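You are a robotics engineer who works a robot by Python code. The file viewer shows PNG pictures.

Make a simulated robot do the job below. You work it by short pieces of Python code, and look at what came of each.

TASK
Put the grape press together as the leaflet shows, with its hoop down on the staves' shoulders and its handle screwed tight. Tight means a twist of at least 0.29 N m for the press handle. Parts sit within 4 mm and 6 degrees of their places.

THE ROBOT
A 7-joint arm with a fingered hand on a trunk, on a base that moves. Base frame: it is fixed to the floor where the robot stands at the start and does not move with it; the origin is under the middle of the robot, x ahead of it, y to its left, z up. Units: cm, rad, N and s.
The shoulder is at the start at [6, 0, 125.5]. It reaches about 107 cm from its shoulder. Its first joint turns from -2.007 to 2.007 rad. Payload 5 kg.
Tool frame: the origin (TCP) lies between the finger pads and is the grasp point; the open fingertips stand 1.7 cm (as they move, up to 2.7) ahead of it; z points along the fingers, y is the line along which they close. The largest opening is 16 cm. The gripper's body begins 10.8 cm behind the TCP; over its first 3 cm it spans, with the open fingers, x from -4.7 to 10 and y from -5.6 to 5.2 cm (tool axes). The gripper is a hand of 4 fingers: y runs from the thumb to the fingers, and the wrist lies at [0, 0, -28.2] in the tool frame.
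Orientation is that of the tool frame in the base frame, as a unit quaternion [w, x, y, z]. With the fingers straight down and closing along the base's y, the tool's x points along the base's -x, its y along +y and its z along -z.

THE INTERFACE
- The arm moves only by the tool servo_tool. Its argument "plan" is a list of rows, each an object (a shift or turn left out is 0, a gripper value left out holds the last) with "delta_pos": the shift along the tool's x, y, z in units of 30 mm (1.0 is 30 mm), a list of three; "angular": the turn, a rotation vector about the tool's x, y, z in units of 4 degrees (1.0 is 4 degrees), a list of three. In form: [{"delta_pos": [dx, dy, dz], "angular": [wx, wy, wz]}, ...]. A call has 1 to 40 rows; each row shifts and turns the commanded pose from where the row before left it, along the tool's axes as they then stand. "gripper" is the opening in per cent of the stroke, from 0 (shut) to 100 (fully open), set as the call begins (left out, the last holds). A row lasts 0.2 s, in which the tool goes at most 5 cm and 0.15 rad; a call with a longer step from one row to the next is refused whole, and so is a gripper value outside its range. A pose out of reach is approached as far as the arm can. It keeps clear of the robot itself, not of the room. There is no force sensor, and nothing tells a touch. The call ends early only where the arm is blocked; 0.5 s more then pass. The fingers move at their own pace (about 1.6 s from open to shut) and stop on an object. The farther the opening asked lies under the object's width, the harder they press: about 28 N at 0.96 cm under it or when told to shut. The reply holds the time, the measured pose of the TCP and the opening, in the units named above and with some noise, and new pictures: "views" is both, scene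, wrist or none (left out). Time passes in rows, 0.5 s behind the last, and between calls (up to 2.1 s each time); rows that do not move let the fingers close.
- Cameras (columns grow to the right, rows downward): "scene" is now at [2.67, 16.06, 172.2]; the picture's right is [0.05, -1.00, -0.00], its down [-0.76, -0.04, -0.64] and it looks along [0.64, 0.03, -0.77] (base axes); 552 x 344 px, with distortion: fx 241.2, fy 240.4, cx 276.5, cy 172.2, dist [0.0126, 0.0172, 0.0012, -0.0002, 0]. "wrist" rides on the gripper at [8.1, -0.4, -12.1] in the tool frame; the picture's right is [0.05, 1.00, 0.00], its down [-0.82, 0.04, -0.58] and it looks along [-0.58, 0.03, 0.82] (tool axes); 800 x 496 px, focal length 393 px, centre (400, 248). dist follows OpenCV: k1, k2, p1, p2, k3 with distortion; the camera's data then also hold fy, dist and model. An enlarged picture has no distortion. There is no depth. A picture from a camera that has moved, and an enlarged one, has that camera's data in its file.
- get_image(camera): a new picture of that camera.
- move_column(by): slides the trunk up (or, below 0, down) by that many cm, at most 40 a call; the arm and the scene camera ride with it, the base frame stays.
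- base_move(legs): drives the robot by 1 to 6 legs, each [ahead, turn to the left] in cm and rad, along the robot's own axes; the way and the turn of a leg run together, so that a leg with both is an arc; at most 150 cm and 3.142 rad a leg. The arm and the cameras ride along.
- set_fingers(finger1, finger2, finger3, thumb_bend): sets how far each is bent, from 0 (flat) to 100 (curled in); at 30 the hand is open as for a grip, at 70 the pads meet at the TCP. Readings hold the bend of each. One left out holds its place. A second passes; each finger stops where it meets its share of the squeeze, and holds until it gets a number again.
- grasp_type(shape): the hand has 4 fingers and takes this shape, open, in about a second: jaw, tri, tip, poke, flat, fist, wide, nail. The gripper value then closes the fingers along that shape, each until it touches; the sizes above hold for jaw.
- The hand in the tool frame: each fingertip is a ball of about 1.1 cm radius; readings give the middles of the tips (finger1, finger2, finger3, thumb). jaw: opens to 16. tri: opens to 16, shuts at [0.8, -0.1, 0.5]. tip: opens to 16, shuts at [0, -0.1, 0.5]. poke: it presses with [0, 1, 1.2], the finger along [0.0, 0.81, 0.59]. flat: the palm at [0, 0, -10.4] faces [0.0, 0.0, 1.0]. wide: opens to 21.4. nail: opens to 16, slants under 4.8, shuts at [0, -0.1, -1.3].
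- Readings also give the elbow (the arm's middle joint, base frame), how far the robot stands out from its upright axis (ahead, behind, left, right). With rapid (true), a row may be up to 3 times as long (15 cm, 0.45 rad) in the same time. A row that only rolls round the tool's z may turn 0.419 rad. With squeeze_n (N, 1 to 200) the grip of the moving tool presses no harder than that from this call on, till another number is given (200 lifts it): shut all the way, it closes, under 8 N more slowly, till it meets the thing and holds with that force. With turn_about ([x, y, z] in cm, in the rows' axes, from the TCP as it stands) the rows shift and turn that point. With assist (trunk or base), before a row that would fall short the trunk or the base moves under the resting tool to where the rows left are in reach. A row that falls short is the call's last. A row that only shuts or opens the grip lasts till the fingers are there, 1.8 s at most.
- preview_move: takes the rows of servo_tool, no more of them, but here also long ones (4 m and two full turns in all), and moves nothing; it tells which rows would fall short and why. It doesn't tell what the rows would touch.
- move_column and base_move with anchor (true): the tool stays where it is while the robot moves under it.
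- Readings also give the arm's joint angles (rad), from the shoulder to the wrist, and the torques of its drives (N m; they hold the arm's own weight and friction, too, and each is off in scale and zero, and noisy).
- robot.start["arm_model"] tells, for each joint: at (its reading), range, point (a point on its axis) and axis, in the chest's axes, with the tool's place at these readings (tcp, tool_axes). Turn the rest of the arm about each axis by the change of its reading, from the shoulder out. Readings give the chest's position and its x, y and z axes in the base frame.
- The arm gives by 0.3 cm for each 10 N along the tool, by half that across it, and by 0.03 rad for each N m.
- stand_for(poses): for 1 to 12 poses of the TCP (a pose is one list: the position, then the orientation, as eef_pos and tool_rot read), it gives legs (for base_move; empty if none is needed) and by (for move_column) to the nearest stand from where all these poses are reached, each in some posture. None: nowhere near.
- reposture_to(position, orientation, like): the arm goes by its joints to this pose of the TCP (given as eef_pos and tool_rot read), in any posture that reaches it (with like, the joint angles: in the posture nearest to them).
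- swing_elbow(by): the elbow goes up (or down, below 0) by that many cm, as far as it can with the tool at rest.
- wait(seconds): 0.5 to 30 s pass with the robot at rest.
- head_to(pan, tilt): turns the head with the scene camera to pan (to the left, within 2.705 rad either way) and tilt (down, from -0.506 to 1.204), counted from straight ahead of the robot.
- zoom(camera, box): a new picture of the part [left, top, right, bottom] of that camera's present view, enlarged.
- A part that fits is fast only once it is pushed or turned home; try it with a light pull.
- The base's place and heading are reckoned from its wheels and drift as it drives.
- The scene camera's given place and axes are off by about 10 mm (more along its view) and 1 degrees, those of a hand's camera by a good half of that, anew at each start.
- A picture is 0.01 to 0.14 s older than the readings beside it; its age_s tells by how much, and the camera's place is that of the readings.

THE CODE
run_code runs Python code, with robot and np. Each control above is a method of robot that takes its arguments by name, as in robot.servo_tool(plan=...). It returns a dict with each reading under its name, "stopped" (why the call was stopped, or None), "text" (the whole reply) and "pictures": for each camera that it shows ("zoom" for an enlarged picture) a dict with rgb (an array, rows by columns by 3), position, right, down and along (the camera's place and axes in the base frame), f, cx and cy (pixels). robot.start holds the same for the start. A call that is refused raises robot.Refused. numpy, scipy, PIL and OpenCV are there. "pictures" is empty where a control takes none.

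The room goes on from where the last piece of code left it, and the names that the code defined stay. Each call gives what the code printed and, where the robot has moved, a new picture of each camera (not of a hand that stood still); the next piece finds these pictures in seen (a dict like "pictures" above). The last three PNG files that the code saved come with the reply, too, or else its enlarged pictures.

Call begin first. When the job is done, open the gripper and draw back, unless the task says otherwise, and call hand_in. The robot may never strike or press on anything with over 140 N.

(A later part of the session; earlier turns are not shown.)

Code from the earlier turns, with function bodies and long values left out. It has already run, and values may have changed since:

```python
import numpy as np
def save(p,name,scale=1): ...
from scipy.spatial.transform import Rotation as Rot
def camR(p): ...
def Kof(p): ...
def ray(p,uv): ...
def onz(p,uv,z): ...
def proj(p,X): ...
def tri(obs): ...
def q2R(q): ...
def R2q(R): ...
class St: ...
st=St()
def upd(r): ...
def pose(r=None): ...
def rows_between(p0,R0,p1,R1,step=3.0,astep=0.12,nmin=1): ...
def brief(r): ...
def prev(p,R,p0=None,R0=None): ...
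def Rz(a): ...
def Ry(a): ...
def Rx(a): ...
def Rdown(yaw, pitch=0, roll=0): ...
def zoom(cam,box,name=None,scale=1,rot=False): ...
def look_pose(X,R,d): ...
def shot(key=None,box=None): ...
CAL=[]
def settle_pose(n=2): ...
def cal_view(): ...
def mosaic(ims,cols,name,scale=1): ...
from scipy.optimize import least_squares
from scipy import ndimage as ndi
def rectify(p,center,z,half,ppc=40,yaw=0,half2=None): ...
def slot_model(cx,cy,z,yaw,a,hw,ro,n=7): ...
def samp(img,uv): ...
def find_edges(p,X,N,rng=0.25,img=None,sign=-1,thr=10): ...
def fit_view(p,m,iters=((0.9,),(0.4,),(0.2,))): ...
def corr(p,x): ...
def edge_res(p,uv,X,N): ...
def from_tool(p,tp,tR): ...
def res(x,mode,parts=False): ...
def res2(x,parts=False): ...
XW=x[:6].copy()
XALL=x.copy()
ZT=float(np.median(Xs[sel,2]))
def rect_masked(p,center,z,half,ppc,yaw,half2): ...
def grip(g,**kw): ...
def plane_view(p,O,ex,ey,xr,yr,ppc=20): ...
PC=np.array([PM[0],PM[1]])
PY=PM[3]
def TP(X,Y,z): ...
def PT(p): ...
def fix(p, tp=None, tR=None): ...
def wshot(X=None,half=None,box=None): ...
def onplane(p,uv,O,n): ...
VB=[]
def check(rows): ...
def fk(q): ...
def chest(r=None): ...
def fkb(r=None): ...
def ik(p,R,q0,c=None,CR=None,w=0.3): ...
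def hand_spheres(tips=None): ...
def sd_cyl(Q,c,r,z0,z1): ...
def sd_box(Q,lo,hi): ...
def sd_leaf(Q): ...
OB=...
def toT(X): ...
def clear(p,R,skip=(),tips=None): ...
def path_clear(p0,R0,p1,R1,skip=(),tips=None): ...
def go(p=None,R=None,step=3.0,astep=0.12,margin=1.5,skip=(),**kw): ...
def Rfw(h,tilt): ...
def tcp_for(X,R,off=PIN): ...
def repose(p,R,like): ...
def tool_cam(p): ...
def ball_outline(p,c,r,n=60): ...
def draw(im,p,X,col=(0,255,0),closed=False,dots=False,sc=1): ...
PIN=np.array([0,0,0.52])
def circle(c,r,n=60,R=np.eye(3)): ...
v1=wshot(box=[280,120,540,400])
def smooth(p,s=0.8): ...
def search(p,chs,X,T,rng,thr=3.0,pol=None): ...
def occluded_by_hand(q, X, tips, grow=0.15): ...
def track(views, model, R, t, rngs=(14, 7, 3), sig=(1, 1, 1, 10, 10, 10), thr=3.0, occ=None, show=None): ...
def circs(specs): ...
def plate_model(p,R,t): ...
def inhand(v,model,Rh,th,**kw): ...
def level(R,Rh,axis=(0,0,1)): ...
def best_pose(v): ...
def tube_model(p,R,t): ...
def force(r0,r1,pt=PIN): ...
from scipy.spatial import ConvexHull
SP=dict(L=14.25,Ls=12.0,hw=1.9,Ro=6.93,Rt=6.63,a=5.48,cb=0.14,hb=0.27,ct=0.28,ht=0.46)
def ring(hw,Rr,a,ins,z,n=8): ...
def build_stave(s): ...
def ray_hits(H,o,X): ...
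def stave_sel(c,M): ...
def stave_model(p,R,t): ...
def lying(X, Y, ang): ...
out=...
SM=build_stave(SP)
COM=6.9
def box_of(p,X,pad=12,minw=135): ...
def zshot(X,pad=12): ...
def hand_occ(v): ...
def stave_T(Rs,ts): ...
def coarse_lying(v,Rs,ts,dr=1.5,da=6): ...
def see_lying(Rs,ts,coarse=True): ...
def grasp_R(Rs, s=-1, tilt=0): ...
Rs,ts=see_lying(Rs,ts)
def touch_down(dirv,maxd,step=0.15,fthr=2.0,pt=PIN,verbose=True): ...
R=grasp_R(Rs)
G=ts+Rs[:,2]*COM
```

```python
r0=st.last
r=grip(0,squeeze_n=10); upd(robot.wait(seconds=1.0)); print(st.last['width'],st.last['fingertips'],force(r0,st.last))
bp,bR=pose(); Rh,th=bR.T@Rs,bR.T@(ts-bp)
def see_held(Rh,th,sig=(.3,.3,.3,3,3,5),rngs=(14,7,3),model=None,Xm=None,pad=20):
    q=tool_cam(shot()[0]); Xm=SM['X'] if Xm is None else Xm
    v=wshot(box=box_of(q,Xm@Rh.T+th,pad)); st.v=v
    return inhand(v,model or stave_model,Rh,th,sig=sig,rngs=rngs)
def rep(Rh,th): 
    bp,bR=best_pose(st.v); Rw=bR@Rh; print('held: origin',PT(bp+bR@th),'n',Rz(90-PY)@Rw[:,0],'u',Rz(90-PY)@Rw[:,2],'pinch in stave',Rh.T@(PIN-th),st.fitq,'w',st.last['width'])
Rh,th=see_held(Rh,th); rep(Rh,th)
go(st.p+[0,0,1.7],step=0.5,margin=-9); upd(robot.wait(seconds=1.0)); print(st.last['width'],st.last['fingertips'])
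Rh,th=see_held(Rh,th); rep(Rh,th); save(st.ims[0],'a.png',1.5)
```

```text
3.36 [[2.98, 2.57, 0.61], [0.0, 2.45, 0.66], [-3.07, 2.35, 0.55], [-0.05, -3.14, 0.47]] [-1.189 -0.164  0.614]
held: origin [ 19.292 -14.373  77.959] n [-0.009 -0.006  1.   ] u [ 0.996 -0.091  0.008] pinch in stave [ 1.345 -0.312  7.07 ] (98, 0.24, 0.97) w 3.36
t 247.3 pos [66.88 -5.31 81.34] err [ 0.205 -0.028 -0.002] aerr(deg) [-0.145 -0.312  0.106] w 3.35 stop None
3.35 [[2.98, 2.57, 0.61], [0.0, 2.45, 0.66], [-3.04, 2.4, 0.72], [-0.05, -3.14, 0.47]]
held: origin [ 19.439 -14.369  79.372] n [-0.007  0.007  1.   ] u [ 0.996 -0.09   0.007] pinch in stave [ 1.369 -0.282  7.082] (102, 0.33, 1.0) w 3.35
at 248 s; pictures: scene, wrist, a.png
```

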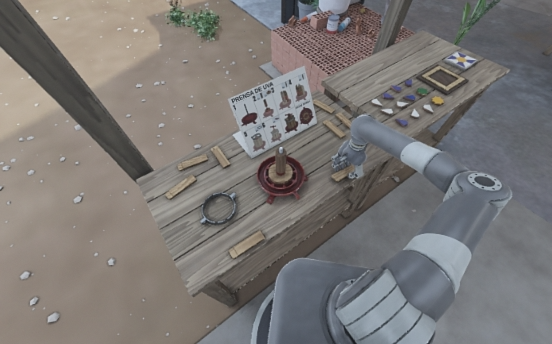

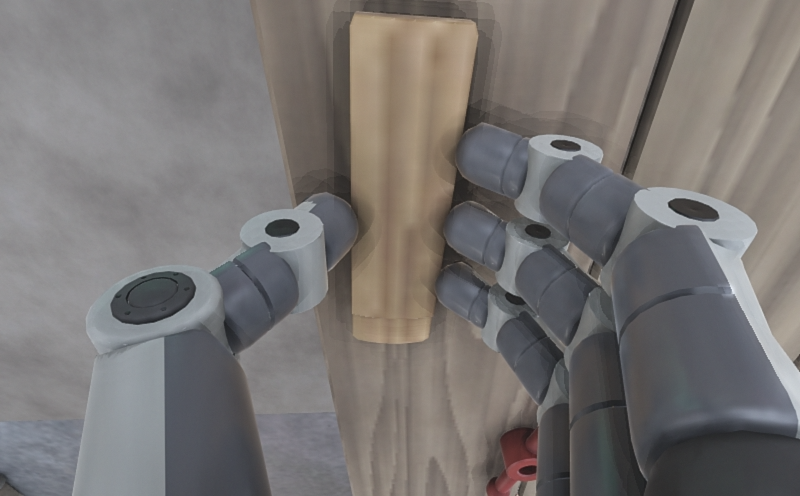

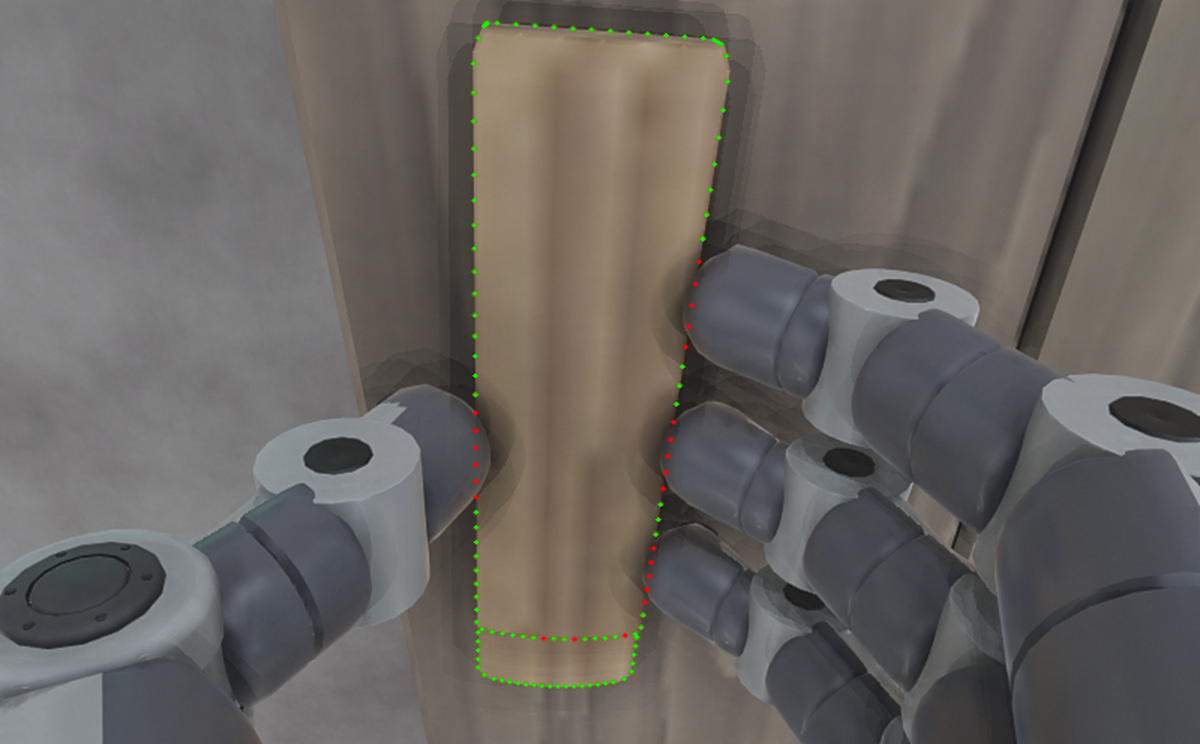

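```python
for uv in ((20,35),(400,47),(780,59)): print(PT(onz(VB[0],uv,ZT-0.2)))
for uv in ((20,45),(400,57),(780,69)): print(PT(onz(VB[0],uv,ZT)))
qn=st.last['joint angles']
for Xs in (22,30,38):
  for tilt in (90,75):
    R=Rfw(PY,tilt)
    for d in (0,7):
        p=TP(Xs,-23-d,ZT+0.4)
        o=[]
        for like in ([0.9,1.4,0.8,1.8,1.2,-1.3,0.0],[0.9,1.4,0.8,1.8,-1.9,1.3,3.0],[0.9,1.4,0.3,1.8,1.2,-1.3,0.0]):
            q,e=ik(p,R,like); o.append((q.round(2),round(e,2)))
        print(Xs,tilt,d,o[0],o[2])
```

```text
[ 35.688 -19.993  77.742]
[ 26.692 -19.996  77.742]
[ 17.448 -19.999  77.742]
[ 35.627 -19.73   77.942]
[ 26.693 -19.73   77.942]
[ 17.513 -19.73   77.942]
22 90 0 (array([ 1.55,  2.04,  0.81,  1.47,  0.14,  0.96, -1.37]), np.float64(0.02)) (array([ 0.65,  1.68, -0.06,  1.47, -0.75, -2.  ,  2.23]), np.float64(0.02))
22 90 7 (array([ 1.65,  1.98,  0.74,  1.47,  0.07,  1.09, -1.39]), np.float64(0.02)) (array([ 0.75,  1.69, -0.13,  1.47, -0.79, -2.1 ,  2.28]), np.float64(0.02))
22 75 0 (array([ 1.54,  1.87,  0.8 ,  1.68,  0.23,  0.59, -1.17]), np.float64(0.02)) (array([ 1.52,  1.86,  0.79,  1.68,  0.28,  0.6 , -1.21]), np.float64(0.02))
22 75 7 (array([ 1.63,  1.8 ,  0.73,  1.69,  0.17,  0.73, -1.22]), np.float64(0.02)) (array([ 1.61,  1.78,  0.71,  1.69,  0.23,  0.74, -1.26]), np.float64(0.02))
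30 90 0 (array([ 1.38,  2.02,  0.87,  1.21,  0.14,  1.13, -1.32]), np.float64(0.02)) (array([ 0.64,  1.73, -0.12,  1.21, -0.7 , -2.02,  2.46]), np.float64(0.02))
30 90 7 (array([ 1.48,  1.98,  0.81,  1.21,  0.07,  1.25, -1.34]), np.float64(0.03)) (array([ 0.74,  1.73, -0.16,  1.21, -0.73, -2.11,  2.51]), np.float64(0.02))
30 75 0 (array([ 1.39,  1.84,  0.83,  1.44,  0.23,  0.77, -1.13]), np.float64(0.02)) (array([ 1.37,  1.81,  0.8 ,  1.44,  0.29,  0.79, -1.18]), np.float64(0.02))
30 75 7 (array([ 1.49,  1.79,  0.77,  1.44,  0.17,  0.89, -1.17]), np.float64(0.02)) (array([ 1.46,  1.76,  0.73,  1.44,  0.23,  0.91, -1.22]), np.float64(0.02))
38 90 0 (array([ 1.15,  2.02,  0.87,  0.83,  0.17,  1.38, -1.3 ]), np.float64(0.04)) (array([ 0.62,  1.86, -0.23,  0.83, -0.57, -2.03,  2.74]), np.float64(0.03))
38 90 7 (array([ 1.25,  2.  ,  0.82,  0.83,  0.1 ,  1.49, -1.33]), np.float64(0.04)) (array([ 0.73,  1.86, -0.25,  0.83, -0.6 , -2.13,  2.79]), np.float64(0.03))
38 75 0 (array([ 1.22,  1.83,  0.82,  1.12,  0.22,  0.99, -1.1 ]), np.float64(0.02)) (array([ 1.19,  1.8 ,  0.76,  1.12,  0.31,  1.02, -1.15]), np.float64(0.02))
38 75 7 (array([ 1.32,  1.8 ,  0.77,  1.13,  0.16,  1.1 , -1.14]), np.float64(0.03)) (array([ 1.28,  1.77,  0.7 ,  1.13,  0.25,  1.13, -1.19]), np.float64(0.03))
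at 248 s; pictures: none, as the robot has not moved
```

```python
def hand_for(Rs,ts,Rh,th):
    R=Rs@Rh.T; return ts-R@th,R
def held_spheres(Rh,th): return np.array([[*(th+Rh@[0.65,y,z]),0.75] for z in np.linspace(0.7,13.5,8) for y in (-1.2,0,1.2)])
def place_lying(X,Y,ang,Rh,th,h=2.0,open_to=36):
    Rs,ts=lying(X,Y,ang); p,R=hand_for(Rs,ts,Rh,th)
    go(p+[0,0,max(h,st.p[2]-p[2])],R,step=2.5,margin=0.5)
    go(p+[0,0,0.6],R,step=0.8,margin=0.1)
    ok,F=touch_down([0,0,-1],1.1,fthr=1.2,verbose=False); print('touch',ok,F,st.p[2]-p[2])
    assert ok
    grip(open_to); st.held=np.zeros((0,4))
    go(st.p+[0,0,4],step=1.0,margin=-9)
    return Rs,ts
st.held=held_spheres(Rh,th)
STG=(28,-16.9,-90)
Rs,ts=place_lying(*STG,Rh,th)
go(st.p+[0,0,7]); Rs,ts=see_lying(Rs,ts); save(st.ims[0],'a.png')
print(st.last['joint angles'])
```

```text
t 251.4 pos [66.61 -8.07 81.94] err [0.09  0.025 0.108] aerr(deg) [-0.332  0.044  0.082] w 3.35 stop None
t 252.3 pos [66.65 -7.98 80.5 ] err [0.13  0.115 0.068] aerr(deg) [-0.227  0.088  0.232] w 3.35 stop None
touch True [-0.569  0.013  2.776] -0.1500000000000341
t 257.9 pos [66.62 -7.99 83.84] err [0.1   0.105 0.158] aerr(deg) [-0.288 -0.061  0.232] w 5.66 stop None
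t 259.0 pos [66.45 -8.13 90.86] err [-0.07  -0.035  0.178] aerr(deg) [-0.288 -0.061  0.232] w 5.65 stop None
stave [ 28.062 -16.906 -89.731  77.984] (107, 0.22, 0.97)
[0.846, 1.374, 1.19, 1.546, 2.185, -1.422, -1.333]
at 259 s; pictures: scene, wrist, a.png
```

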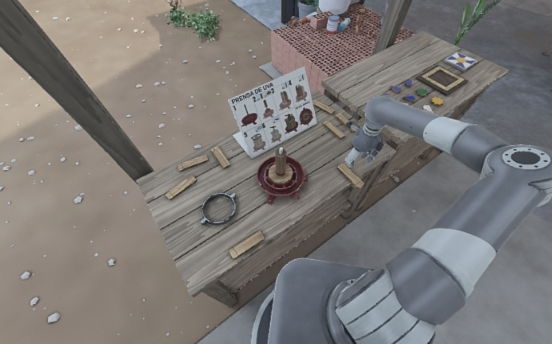

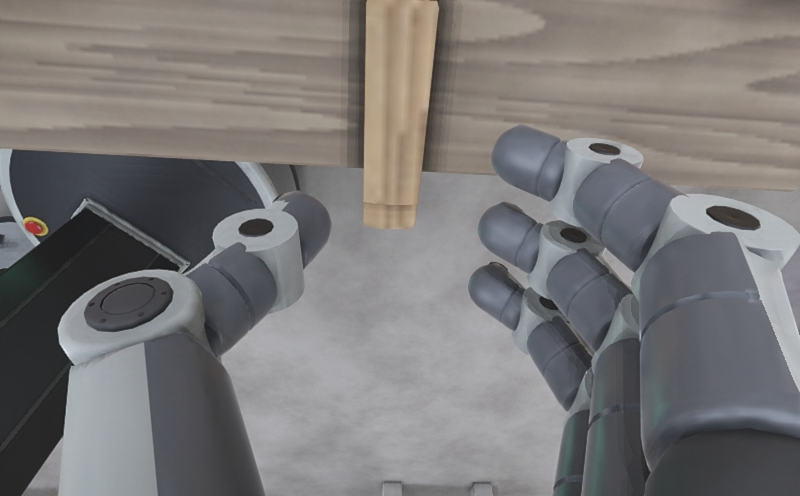

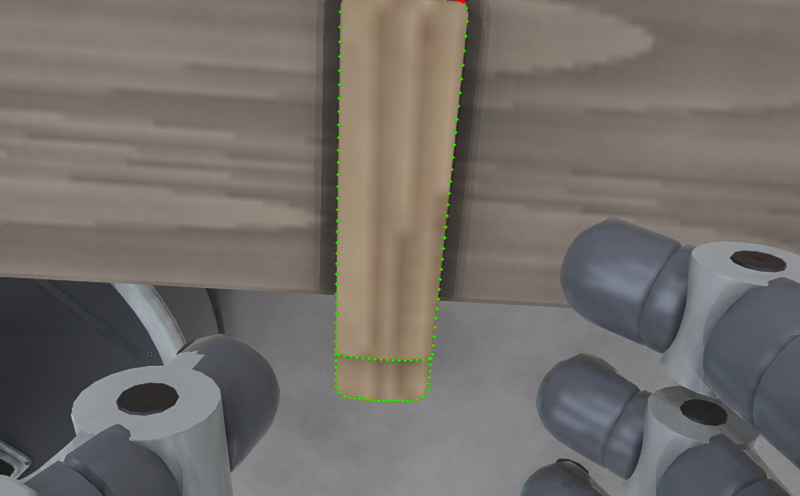

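```python
upd(robot.grasp_type(shape='tip')); grip(38)
A_TILT=86
def end_pose(Rs,ts,back=0,zp=13.25,xp=0.43,up=0):
    R=grasp_R(Rs,-1,A_TILT); return ts+Rs@[xp+up,0,zp+back]-R@PIN,R
go(TP(28,-27,90),Rfw(PY,45))
go(*end_pose(Rs,ts,6,up=3))
print(st.last['joint angles'],st.last['elbow'])
Rs,ts=see_lying(Rs,ts,False); v1=st.ims[0]
go(*end_pose(Rs,ts,3))
Rs,ts=see_lying(Rs,ts,False); mosaic([v1,st.ims[0]],2,'a.png')
```

```text
t 264.6 pos [ 59.17 -14.98  90.08] err [ 0.127 -0.027  0.08 ] aerr(deg) [-0.04  -0.341  0.204] w 6.1 stop None
Traceback (most recent call last):
  File "code50", line 7, in <module>
    go(*end_pose(Rs,ts,6,up=3))
    ~~^^^^^^^^^^^^^^^^^^^^^^^^^
  File "code27", line 50, in go
    return _go2(p,R,step,astep,**kw)
  File "code21", line 13, in go
    if not ok: raise RuntimeError('preview: '+t)
               ^^^^^^^^^^^^^^^^^^^^^^^^^^^^^^^^^
RuntimeError: preview: would fall short: row 4, 5, 6 (row 4: the arm would meet the robot's body; short by 0.7 cm and 0.052 rad; another posture of the arm reaches the last pose; with assist the robot looks for a place from which the rows are in reach)
at 265 s; pictures: scene, wrist
```

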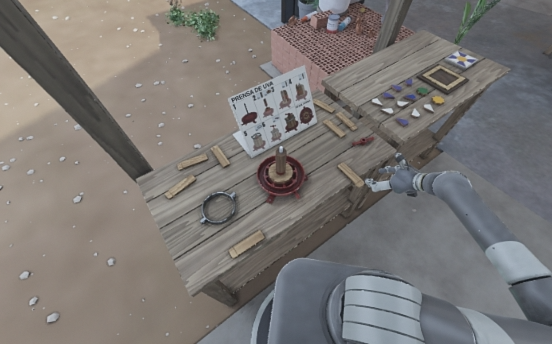

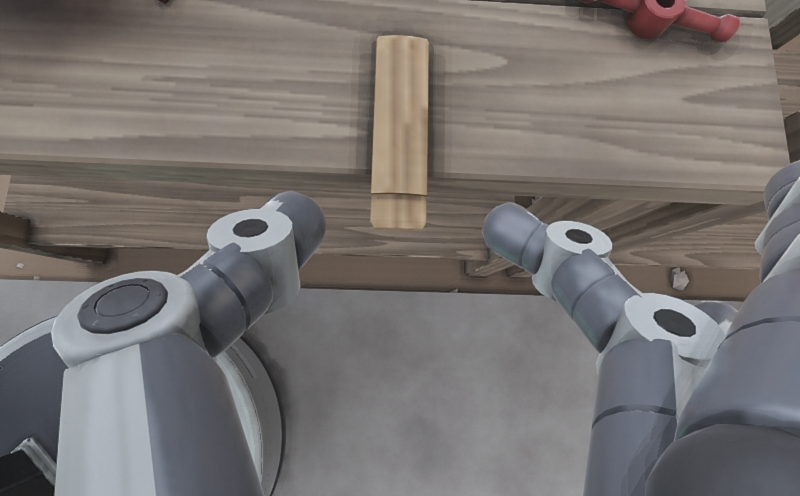

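```python
r=upd(robot.move_column(by=-16,anchor=True)); print(r['text']); brief(r)
st.p,st.R=pose()
go(*end_pose(Rs,ts,6,up=3))
print(st.last['joint angles'],st.last['elbow'])
Rs,ts=see_lying(Rs,ts,False); v1=st.ims[0]
go(*end_pose(Rs,ts,3))
Rs,ts=see_lying(Rs,ts,False); mosaic([v1,st.ims[0]],2,'a.png')
```

```text
t: 267.6
eef_pos: [59.12, -15.01, 90.12]
tool_rot: [-0.144, 0.855, 0.349, 0.355]
width: 6.1
shape: tip
bend: [2.0, 55.0, 1.0, 55.0]
fingertips: [[3.04, 12.37, -1.47], [0.0, 4.05, 0.55], [-3.05, 12.47, -1.52], [0.02, -4.37, 0.46]]
joint angles: [1.658, 1.571, 1.592, 2.014, 2.232, -1.033, -1.847]
joint torques: [0.89, -18.72, 15.85, -0.57, 0.32, 1.33, 0.09]
elbow: [6.28, -39.14, 109.3]
trunk travel left (down, up): [-70.4, 28.6]
robot x, y, heading: [0.17, 0.27, -0.004]
stands out: [70.3, 30.2, 34.5, 45.7]
chest position: [0.01, -0.07, 109.36]
chest axes: [[1.0, 0.0, 0.0], [0.0, 1.0, 0.0001], [0.0, -0.0001, 1.0]]
head pan, tilt: [0.152, 1.0]
t 267.6 pos [ 59.12 -15.01  90.12] err [ 0.077 -0.057  0.12 ] aerr(deg) [-0.021 -0.105  0.278] w 6.1 stop None
Traceback (most recent call last):
  File "code51", line 4, in <module>
    go(*end_pose(Rs,ts,6,up=3))
    ~~^^^^^^^^^^^^^^^^^^^^^^^^^
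  File "code27", line 50, in go
    return _go2(p,R,step,astep,**kw)
  File "code21", line 13, in go
    if not ok: raise RuntimeError('preview: '+t)
               ^^^^^^^^^^^^^^^^^^^^^^^^^^^^^^^^^
RuntimeError: preview: would fall short: row 6 (row 6: the arm would meet the robot's body; short by 1.4 cm and 0.105 rad; another posture of the arm reaches the last pose; with assist the robot looks for a place from which the rows are in reach)
at 268 s; pictures: scene, wrist
```

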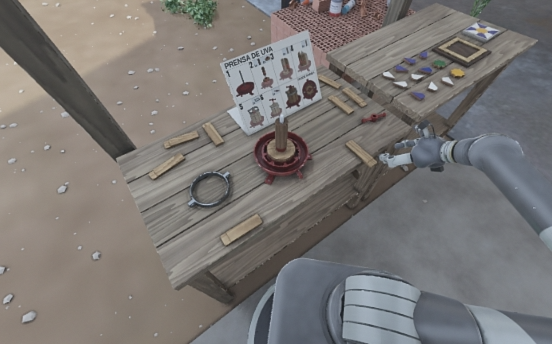

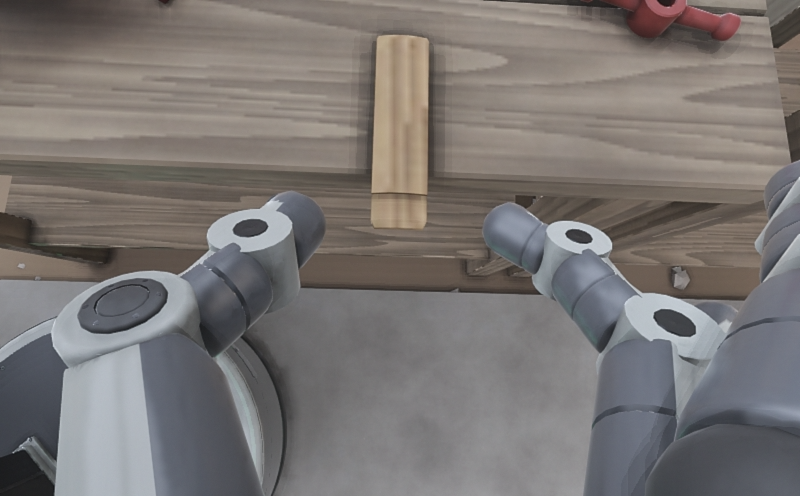

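```python
r=upd(robot.swing_elbow(by=24)); print(r['joint angles'],r['elbow']); brief(r)
go(*end_pose(Rs,ts,6,up=3))
print(st.last['joint angles'],st.last['elbow'])
Rs,ts=see_lying(Rs,ts,False); v1=st.ims[0]
go(*end_pose(Rs,ts,3))
Rs,ts=see_lying(Rs,ts,False); mosaic([v1,st.ims[0]],2,'a.png')
```

```text
[1.578, 1.077, 1.246, 2.014, 2.855, -0.588, -2.512] [9.59, -34.93, 126.87]
t 269.5 pos [ 59.12 -15.09  90.16] err [ 0.   -0.08  0.04] aerr(deg) [0. 0. 0.] w 6.1 stop None
Traceback (most recent call last):
  File "code52", line 3, in <module>
    go(*end_pose(Rs,ts,6,up=3))
    ~~^^^^^^^^^^^^^^^^^^^^^^^^^
  File "code27", line 50, in go
    return _go2(p,R,step,astep,**kw)
  File "code21", line 13, in go
    if not ok: raise RuntimeError('preview: '+t)
               ^^^^^^^^^^^^^^^^^^^^^^^^^^^^^^^^^
RuntimeError: preview: would fall short: row 6 (row 6: the arm would meet the robot's body; short by 1.0 cm and 0.087 rad; another posture of the arm reaches the last pose; with assist the robot looks for a place from which the rows are in reach)
at 269 s; pictures: scene, wrist
```

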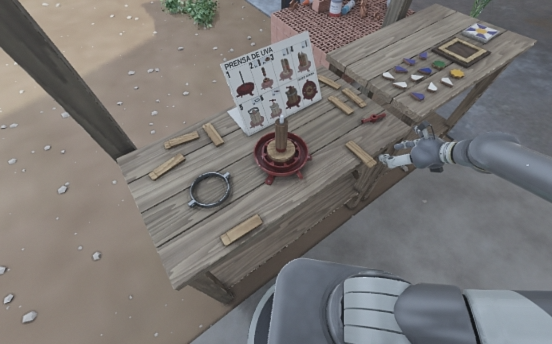

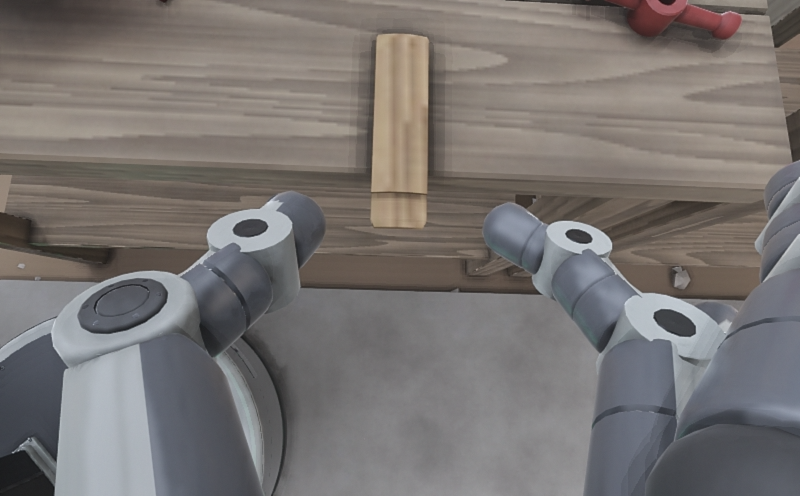

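```python
def ik3(p,R,j3,sgn,c=None,CR=None):
    if c is None: c,CR=chest()
    pt=CR.T@(p-c);Rt=CR.T@R; w=pt-Rt[:,2]*28.2; best=None
    def f(y):
        q=np.r_[y[:2],j3,y[2],0,0,0]; return fk(q)[2][5]-w
    b=-np.arctan2(w[1],w[0]-6); s=least_squares(f,[b+0.6*j3,0.9,1.7]); y=s.x
    for j5 in (-2,0,2):
      for j7 in (-2,0,2):
        g=lambda z:Rot.from_matrix(fk(np.r_[y[:2],j3,y[2],z])[1]@Rt.T).as_rotvec()
        t=least_squares(g,[j5,sgn*1.0,j7],max_nfev=15); z=(t.x+np.pi)%(2*np.pi)-np.pi
        if t.cost<1e-6:
            if z[1]*sgn<0: z=np.array([z[0]+np.pi,-z[1],z[2]+np.pi]); z=(z+np.pi)%(2*np.pi)-np.pi
            return np.r_[y[:2],j3,y[2],z],np.sqrt(2*s.cost)
def slot_pose(k,depth=2.0,lean=0.0):
    ph=PY-90+45*k; R0=Rz(ph); Rs=R0@Ry(lean); return Rs,np.r_[PC,83.53-depth]+R0@[5.47,0,0]
p,R=end_pose(Rs,ts)
Rh0,th0=R.T@Rs,R.T@(ts-p)
for j3 in (0,0.3,0.6,0.9):
    print('end',j3,ik3(p,R,j3,1)[0],ik3(p,R,j3,-1)[0])
for k in range(8):
    p,R=hand_for(*slot_pose(k,0),Rh0,th0); print(k,ik3(p,R,0.4,1)[0],ik3(p,R,0.9,1)[0])
```

```text
end 0 [ 0.739  1.233  0.     1.749  1.052  1.802 -1.975] [ 0.739  1.233  0.     1.749 -0.962 -1.802  2.294]
end 0.3 [ 1.01   1.272  0.3    1.749  0.969  1.468 -1.818] [ 1.01   1.272  0.3    1.749 -1.325 -1.468  2.172]
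end 0.6 [ 1.275  1.397  0.6    1.749  0.796  1.136 -1.603] [ 1.275  1.397  0.6    1.749 -1.727 -1.136  2.157]
end 0.9 [ 1.526  1.633  0.9    1.749  0.397  0.827 -1.214] [ 1.526  1.633  0.9    1.749 -2.312 -0.827  2.36 ]
0 [-0.028  0.607  0.4    1.468 -0.556  1.343  2.437] [ 0.274  0.753  0.9    1.468 -0.952  1.447  2.638]
1 [-0.129  0.716  0.4    1.285 -0.672  1.488  1.685] [ 0.135  0.859  0.9    1.285 -1.094  1.611  1.854]
2 [-0.223  0.723  0.4    1.273 -0.729  1.507  1.   ] [ 0.038  0.865  0.9    1.273 -1.154  1.644  1.156]
3 [-0.27   0.624  0.4    1.441  0.084  1.389  1.144] [ 0.027  0.77   0.9    1.441 -1.106  1.528  0.524]
4 [-0.25   0.477  0.4    1.674 -0.623  1.212 -0.345] [ 0.097  0.615  0.9    1.674 -0.977  1.331 -0.157]
5 [-0.157  0.362  0.4    1.842 -0.509  1.073 -1.184] [ 0.228  0.483  0.9    1.842 -0.817  1.156 -0.987]
6 [-0.037  0.354  0.4    1.853 -0.426  1.054 -2.128] [ 0.35   0.474  0.9    1.853 -0.733  1.119 -1.918]
7 [ 0.016  0.459  0.4    1.7   -0.45   1.166 -3.03 ] [ 0.369  0.596  0.9    1.7   -0.801  1.244 -2.81 ]
at 269 s; pictures: none, as the robot has not moved
```

```python
go(TP(28,-33,100),Rfw(PY,45))
repose(TP(28,-33,100),Rfw(PY,60),[1.0,0.7,0.3,2.0,0.6,0.9,-1.6])
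go(*end_pose(Rs,ts,6,up=3))
print(st.last['joint angles'],st.last['elbow'])
Rs,ts=see_lying(Rs,ts,False); v1=st.ims[0]
go(*end_pose(Rs,ts,3))
Rs,ts=see_lying(Rs,ts,False); mosaic([v1,st.ims[0]],2,'a.png'); print(st.last['joint angles'],st.last['elbow'])
```

```text
t 270.7 pos [ 54.7  -18.97 100.07] err [-0.033  0.158  0.07 ] aerr(deg) [-0.176 -0.006  0.214] w 6.1 stop None
t 275.8 pos [ 54.64 -19.14 100.04] err [-0.093 -0.012  0.04 ] aerr(deg) [ 0.093  0.058 -0.38 ] w 6.1 stop None
[1.117, 0.466, 0.302, 2.03, 0.738, 1.29, -1.155] [0.1, 0.01, 109.42]
t 277.6 pos [ 57.39 -16.68  81.35] err [ 0.091  0.131 -0.117] aerr(deg) [ 0.166 -0.254  0.205] w 6.1 stop None
[1.222, 1.232, 0.405, 1.798, 0.799, 1.405, -1.714] [20.58, -34.95, 119.05]
stave [ 28.12  -16.913 -89.758  77.974] (127, 0.1, 0.96)
t 278.9 pos [ 59.46 -14.83  78.39] err [-0.014 -0.071 -0.063] aerr(deg) [ 0.105 -0.104  0.23 ] w 6.1 stop None
stave [ 28.127 -16.89  -89.781  78.004] (123, 0.11, 0.92)
[1.169, 1.307, 0.414, 1.749, 0.85, 1.358, -1.73] [22.6, -34.61, 115.95]
at 279 s; pictures: scene, wrist, a.png
```

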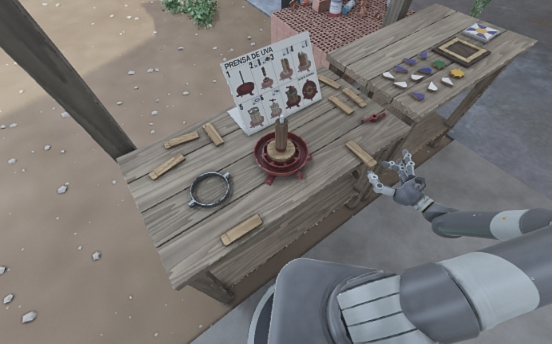

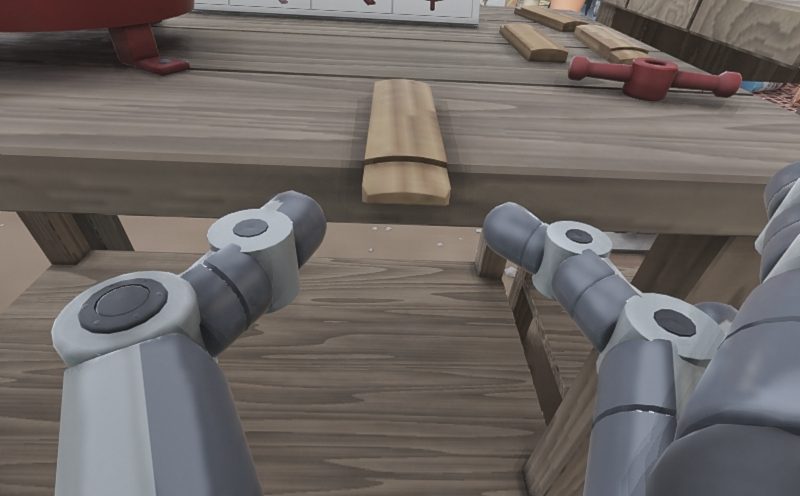

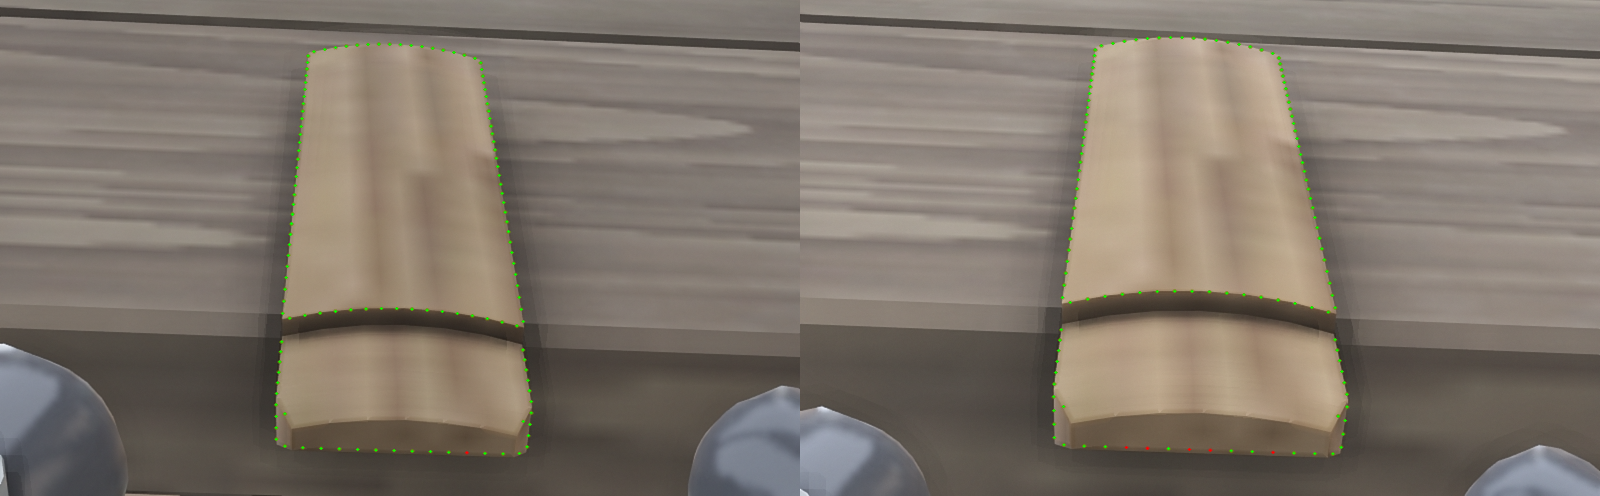

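```python
def center_end(Rs,ts,zp=13.25,xp=0.43):
    go(*end_pose(Rs,ts,0,zp,xp),step=1.0,margin=0.3); 
    for it in range(3):
        upd(robot.wait(seconds=0.5))
        Rh,th=see_held(st.R.T@Rs,st.R.T@(ts-st.p),sig=(.15,.3,.3,1,.2,.2),rngs=(10,5,3)); pin=Rh.T@(PIN-th); print('pinch in stave',pin,st.fitq)
        d=np.array([xp,0,zp])-pin
        if abs(d).max()<0.06: break
        if it<2: go(st.p+st.R@Rh@d,quiet=True,margin=-9)
    return Rh,th
Rh,th=center_end(Rs,ts)
r0=st.last
r=grip(0,squeeze_n=20); upd(robot.wait(seconds=1.5)); print(st.last['width'],st.last['fingertips'],force(r0,st.last))
Rh,th=see_held(Rh,th); rep(Rh,th); i1=st.ims[0]
go(st.p+[0,0,1.2],step=0.4,margin=-9); upd(robot.wait(seconds=1.0)); print(st.last['width'],st.last['fingertips'])
Rh,th=see_held(Rh,th); rep(Rh,th); mosaic([i1,st.ims[0]],2,'a.png')
```

```text
t 280.5 pos [ 61.65 -12.71  78.4 ] err [ 0.012 -0.06  -0.071] aerr(deg) [0.039 0.044 0.101] w 6.1 stop None
pinch in stave [ 0.34  -0.043 13.251] (126, 0.12, 0.94)
pinch in stave [ 0.432 -0.053 13.255] (125, 0.1, 0.93)
3.46 [[3.05, 9.52, 0.52], [0.01, 2.68, 0.61], [-3.02, 10.06, 0.28], [-0.04, -2.76, 0.23]] [ 0.165  0.13  -0.406]
held: origin [27.981 -9.821 78.164] n [ 0.007 -0.011  1.   ] u [ 0.022 -1.    -0.011] pinch in stave [ 0.468  0.045 13.211] (103, 0.55, 0.87) w 3.46
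t 286.4 pos [ 61.62 -12.63  79.78] err [ 0.012 -0.011  0.019] aerr(deg) [-0.068  0.085 -0.003] w 3.46 stop None
3.46 [[3.05, 9.52, 0.52], [0.01, 2.68, 0.61], [-3.02, 10.06, 0.28], [-0.04, -2.76, 0.23]]
held: origin [28.002 -9.563 79.371] n [-0.007 -0.024  1.   ] u [ 0.014 -1.    -0.024] pinch in stave [ 0.671  0.021 13.46 ] (70, 0.17, 0.89) w 3.46
at 287 s; pictures: scene, wrist, a.png
```

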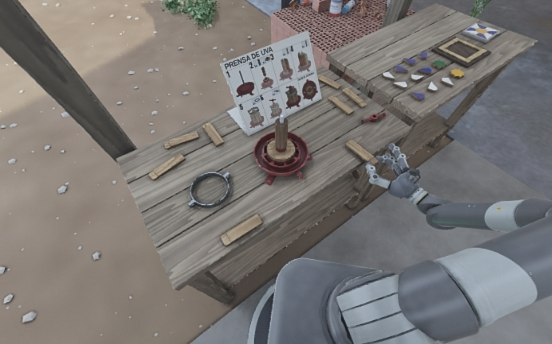

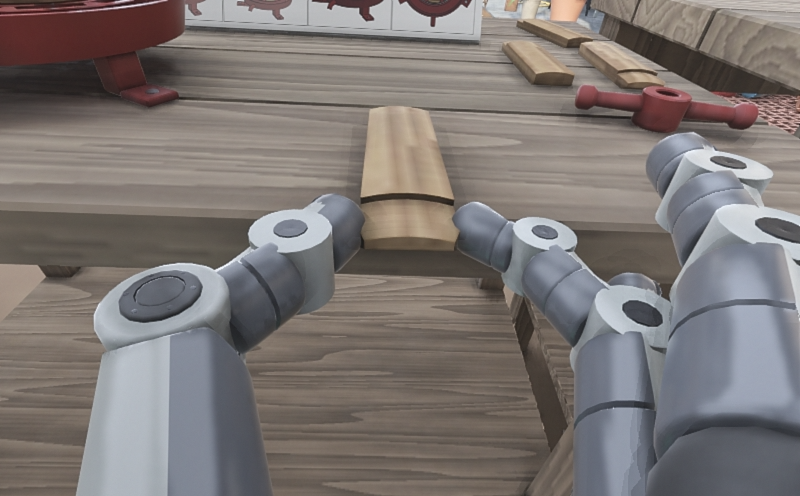

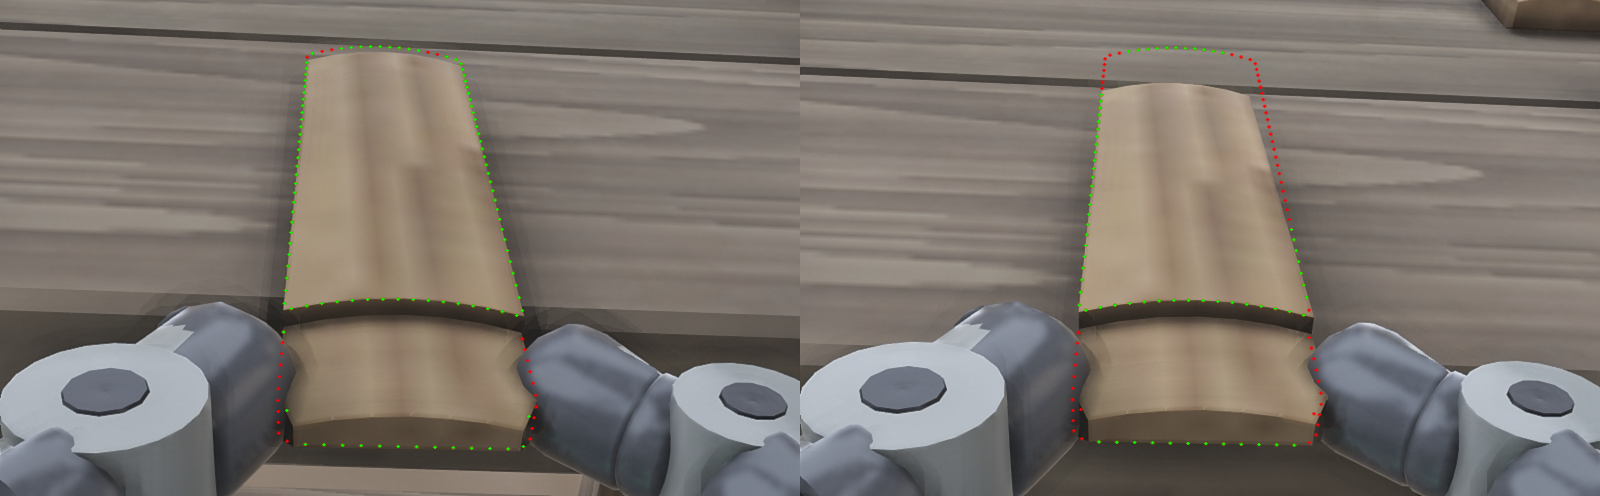

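```python
def coarse_pivot(v,Rh,th,rng=12):
    q=tool_cam(v['raw']); chs=smooth(q,1.0); G=np.sqrt(sum(np.gradient(c)[0]**2+np.gradient(c)[1]**2 for c in chs)/3); G=ndi.gaussian_filter(np.minimum(G,8),1.0)
    pv=np.array([0.45,0,13.25]); c=th+Rh@pv; best=(-1,)
    for ay in np.arange(-rng,rng+.01,0.25):
        R1=Rh@Ry(ay); X,T=stave_model(q,R1,c-R1@pv); w=np.where(X[:,2]<0.5,2.0,1.0)
        for ax in np.arange(-2.5,2.51,0.25):
            R2=R1@Rx(ax); t2=c-R2@pv; sc=np.nansum(w*samp(G,proj(q,X@R2.T+t2)))/w.sum()
            if sc>best[0]: best=(sc,R2,t2)
    return best[1],best[2]
def track_c(views,model,R,t,c,**kw):
    # same as track, but with the priors about the object point c
    c=np.array(c,float)
    def m2(p,R_,t_): X,T=model(p,R_,t_-R_@c); return X-c,T
    R2,t2=track(views,m2,R,t+R@c,**kw); return R2,t2-R2@c
def see_hang(Rh,th,rng=10,pad=30):
    q=tool_cam(shot()[0]); v=wshot(box=box_of(q,SM['X']@Rh.T+th,pad)); st.v=v; q=tool_cam(v['raw']); tips=st.last['fingertips']
    if rng: Rh,th=coarse_pivot(v,Rh,th,rng)
    return track_c([q],stave_model,Rh,th,[0.45,0,13.25],sig=(.1,.15,.1,2,2,3),rngs=(7,4,3),occ=lambda p,X:occluded_by_hand(p,X,tips))
Rh=st.R.T@Rs; th=PIN-Rh@[0.45,0,13.25]; Rh0,th0=Rh.copy(),th.copy()
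Rh,th=see_hang(Rh,th); rep(Rh,th); i1=st.ims[0]
upd(robot.set_fingers(finger1=2,finger3=2))
def go_path(poses,**kw):
    rows=[];p,R=st.p,st.R
    for p1,R1 in poses: rows+=rows_between(p,R,np.array(p1),R1,4.5,0.14); p,R=np.array(p1),R1
    for i in range(0,len(rows),40):
        ok,t=check(rows[i:i+40])
        if not ok: raise RuntimeError('preview: '+t)
        r=upd(robot.servo_tool(plan=rows[i:i+40],**kw))
        if r['stopped']: st.p,st.R=pose(r); raise RuntimeError(r['text'])
    st.p,st.R=p,R; brief(r); mp,mR=pose(r)
    if np.linalg.norm(mp-p)>0.8 or Rot.from_matrix(mR@R.T).magnitude()>0.03: print(r['text']); st.p,st.R=mp,mR; raise RuntimeError('fell short')
    return r
def arc_pose(Rs,ts,a):
    R2=Rs@Ry(a); piv=np.array([0,0,0.2]); t2=ts+Rs@piv-R2@piv
    t2[2]=ZT-(SM['X']@R2.T)[:,2].min()+0.05
    return hand_for(R2,t2,Rh0,th0)
go_path([arc_pose(Rs,ts,a) for a in np.arange(8,46,3)]); upd(robot.wait(seconds=0.5))
Rh,th=see_hang(Rh0,th0); rep(Rh,th); mosaic([i1,st.ims[0]],2,'a.png')
```

```text
held: origin [27.91  -9.914 78.549] n [-0.001  0.055  0.998] u [ 0.023 -0.998  0.055] pinch in stave [ 0.441  0.044 13.168] (108, 0.12, 0.9) w 3.46
t 291.5 pos [64.71 -9.75 87.77] err [ 0.099  0.009 -0.039] aerr(deg) [-0.3   -0.007 -0.026] w 13.75 stop None
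held: origin [28.014 -9.892 78.014] n [-0.005  0.696  0.718] u [ 0.02  -0.718  0.696] pinch in stave [ 0.426  0.038 13.147] (109, 0.07, 0.88) w 13.75
at 292 s; pictures: scene, wrist, a.png
```

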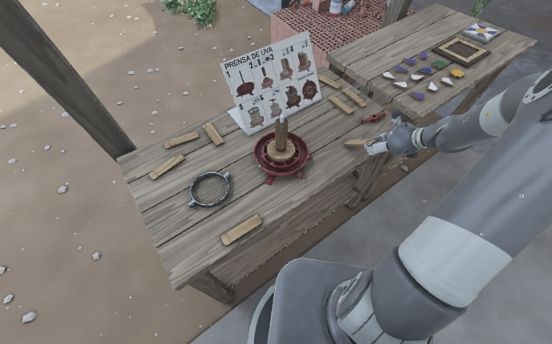

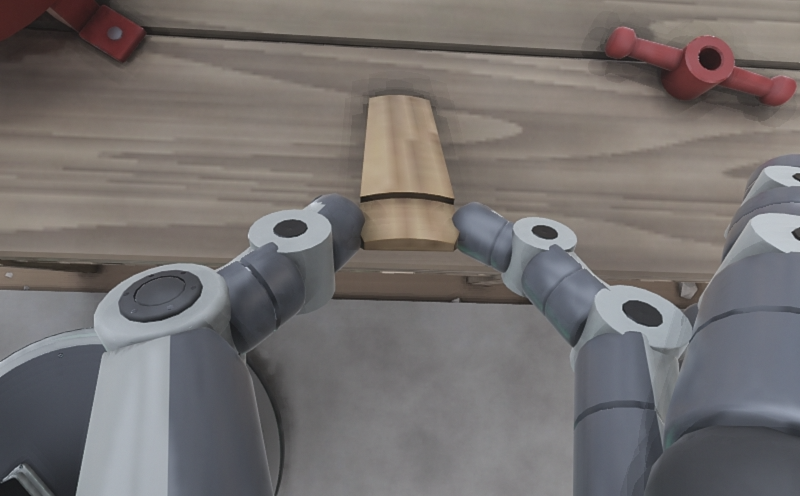

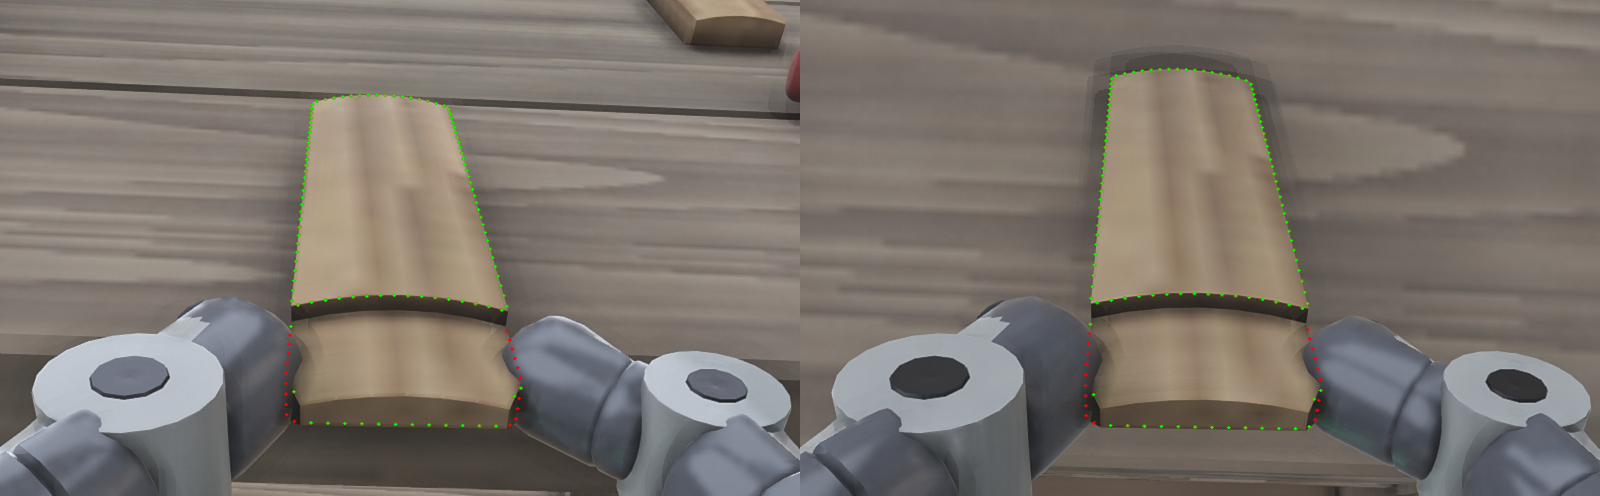

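```python
go_path([arc_pose(Rs,ts,a) for a in np.arange(47,90,3)])
go(st.p+[0,0,3],arc_pose(Rs,ts,90)[1],step=1.0); upd(robot.wait(seconds=0.5))
Rh,th=see_hang(Rh,th); rep(Rh,th); print(Rh[:,2],st.last['joint angles'])
st.held=held_spheres(Rh,th)
# rim geometry from calibration views
CZ=[]
for i,c in enumerate(CAL):
    d=XALL[14+6*i:20+6*i]; q=corr(c['zoom'],XW); q['position']=q['position']+d[:3]; q['right'],q['down'],q['along']=(Rot.from_rotvec(d[3:]).as_matrix()@camR(q)).T; CZ.append(q)
rs=np.arange(6.5,11.6,0.025); zs=np.arange(81,86,0.05); acc=np.zeros((len(zs),len(rs))); cnt=acc.copy(); a=np.linspace(0,2*np.pi,72,endpoint=False)+0.02
for q in CZ:
    chs=smooth(q,0.8); G=np.minimum(np.sqrt(sum(np.gradient(c)[0]**2+np.gradient(c)[1]**2 for c in chs)/3),12)
    Z,Rr,A=np.meshgrid(zs,rs,a,indexing='ij'); g=samp(G,proj(q,np.c_[PC[0]+(Rr*np.cos(A)).ravel(),PC[1]+(Rr*np.sin(A)).ravel(),Z.ravel()])).reshape(Z.shape)
    acc+=np.nansum(g,2); cnt+=np.isfinite(g).sum(2)
acc/=cnt; mx=(acc==ndi.maximum_filter(acc,(9,5)))&(acc>3.2)
print([(round(rs[j],2),round(zs[i],2),round(acc[i,j],1)) for i,j in zip(*np.where(mx))])
save(np.repeat((acc[::-1]/acc.max()*255).astype(np.uint8)[...,None],3,2),'a.png',4)
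```

```text
t 295.4 pos [71.4  -3.09 91.82] err [-0.134 -0.086  0.054] aerr(deg) [-0.19  -0.004 -0.161] w 13.75 stop None
t 296.5 pos [71.56 -3.02 94.67] err [ 0.026 -0.016 -0.096] aerr(deg) [-0.152 -0.    -0.055] w 13.75 stop None
held: origin [ 27.895 -10.299  81.036] n [ 0.002  1.    -0.007] u [0.018 0.007 1.   ] pinch in stave [ 0.425  0.034 13.141] (94, 0.31, 0.91) w 13.75
[-0.066  0.018 -0.998] [-0.182, 0.78, -0.351, 1.229, -0.215, 1.445, 0.229]
[(np.float64(7.53), np.float64(81.75), np.float64(3.3)), (np.float64(7.55), np.float64(82.5), np.float64(3.9)), (np.float64(7.35), np.float64(82.9), np.float64(4.0)), (np.float64(10.48), np.float64(83.2), np.float64(3.3)), (np.float64(6.98), np.float64(83.5), np.float64(8.6)), (np.float64(7.5), np.float64(83.5), np.float64(10.9)), (np.float64(10.2), np.float64(83.75), np.float64(11.2)), (np.float64(10.6), np.float64(83.75), np.float64(8.8)), (np.float64(7.13), np.float64(84.15), np.float64(3.8))]
at 297 s; pictures: scene, wrist, a.png
```

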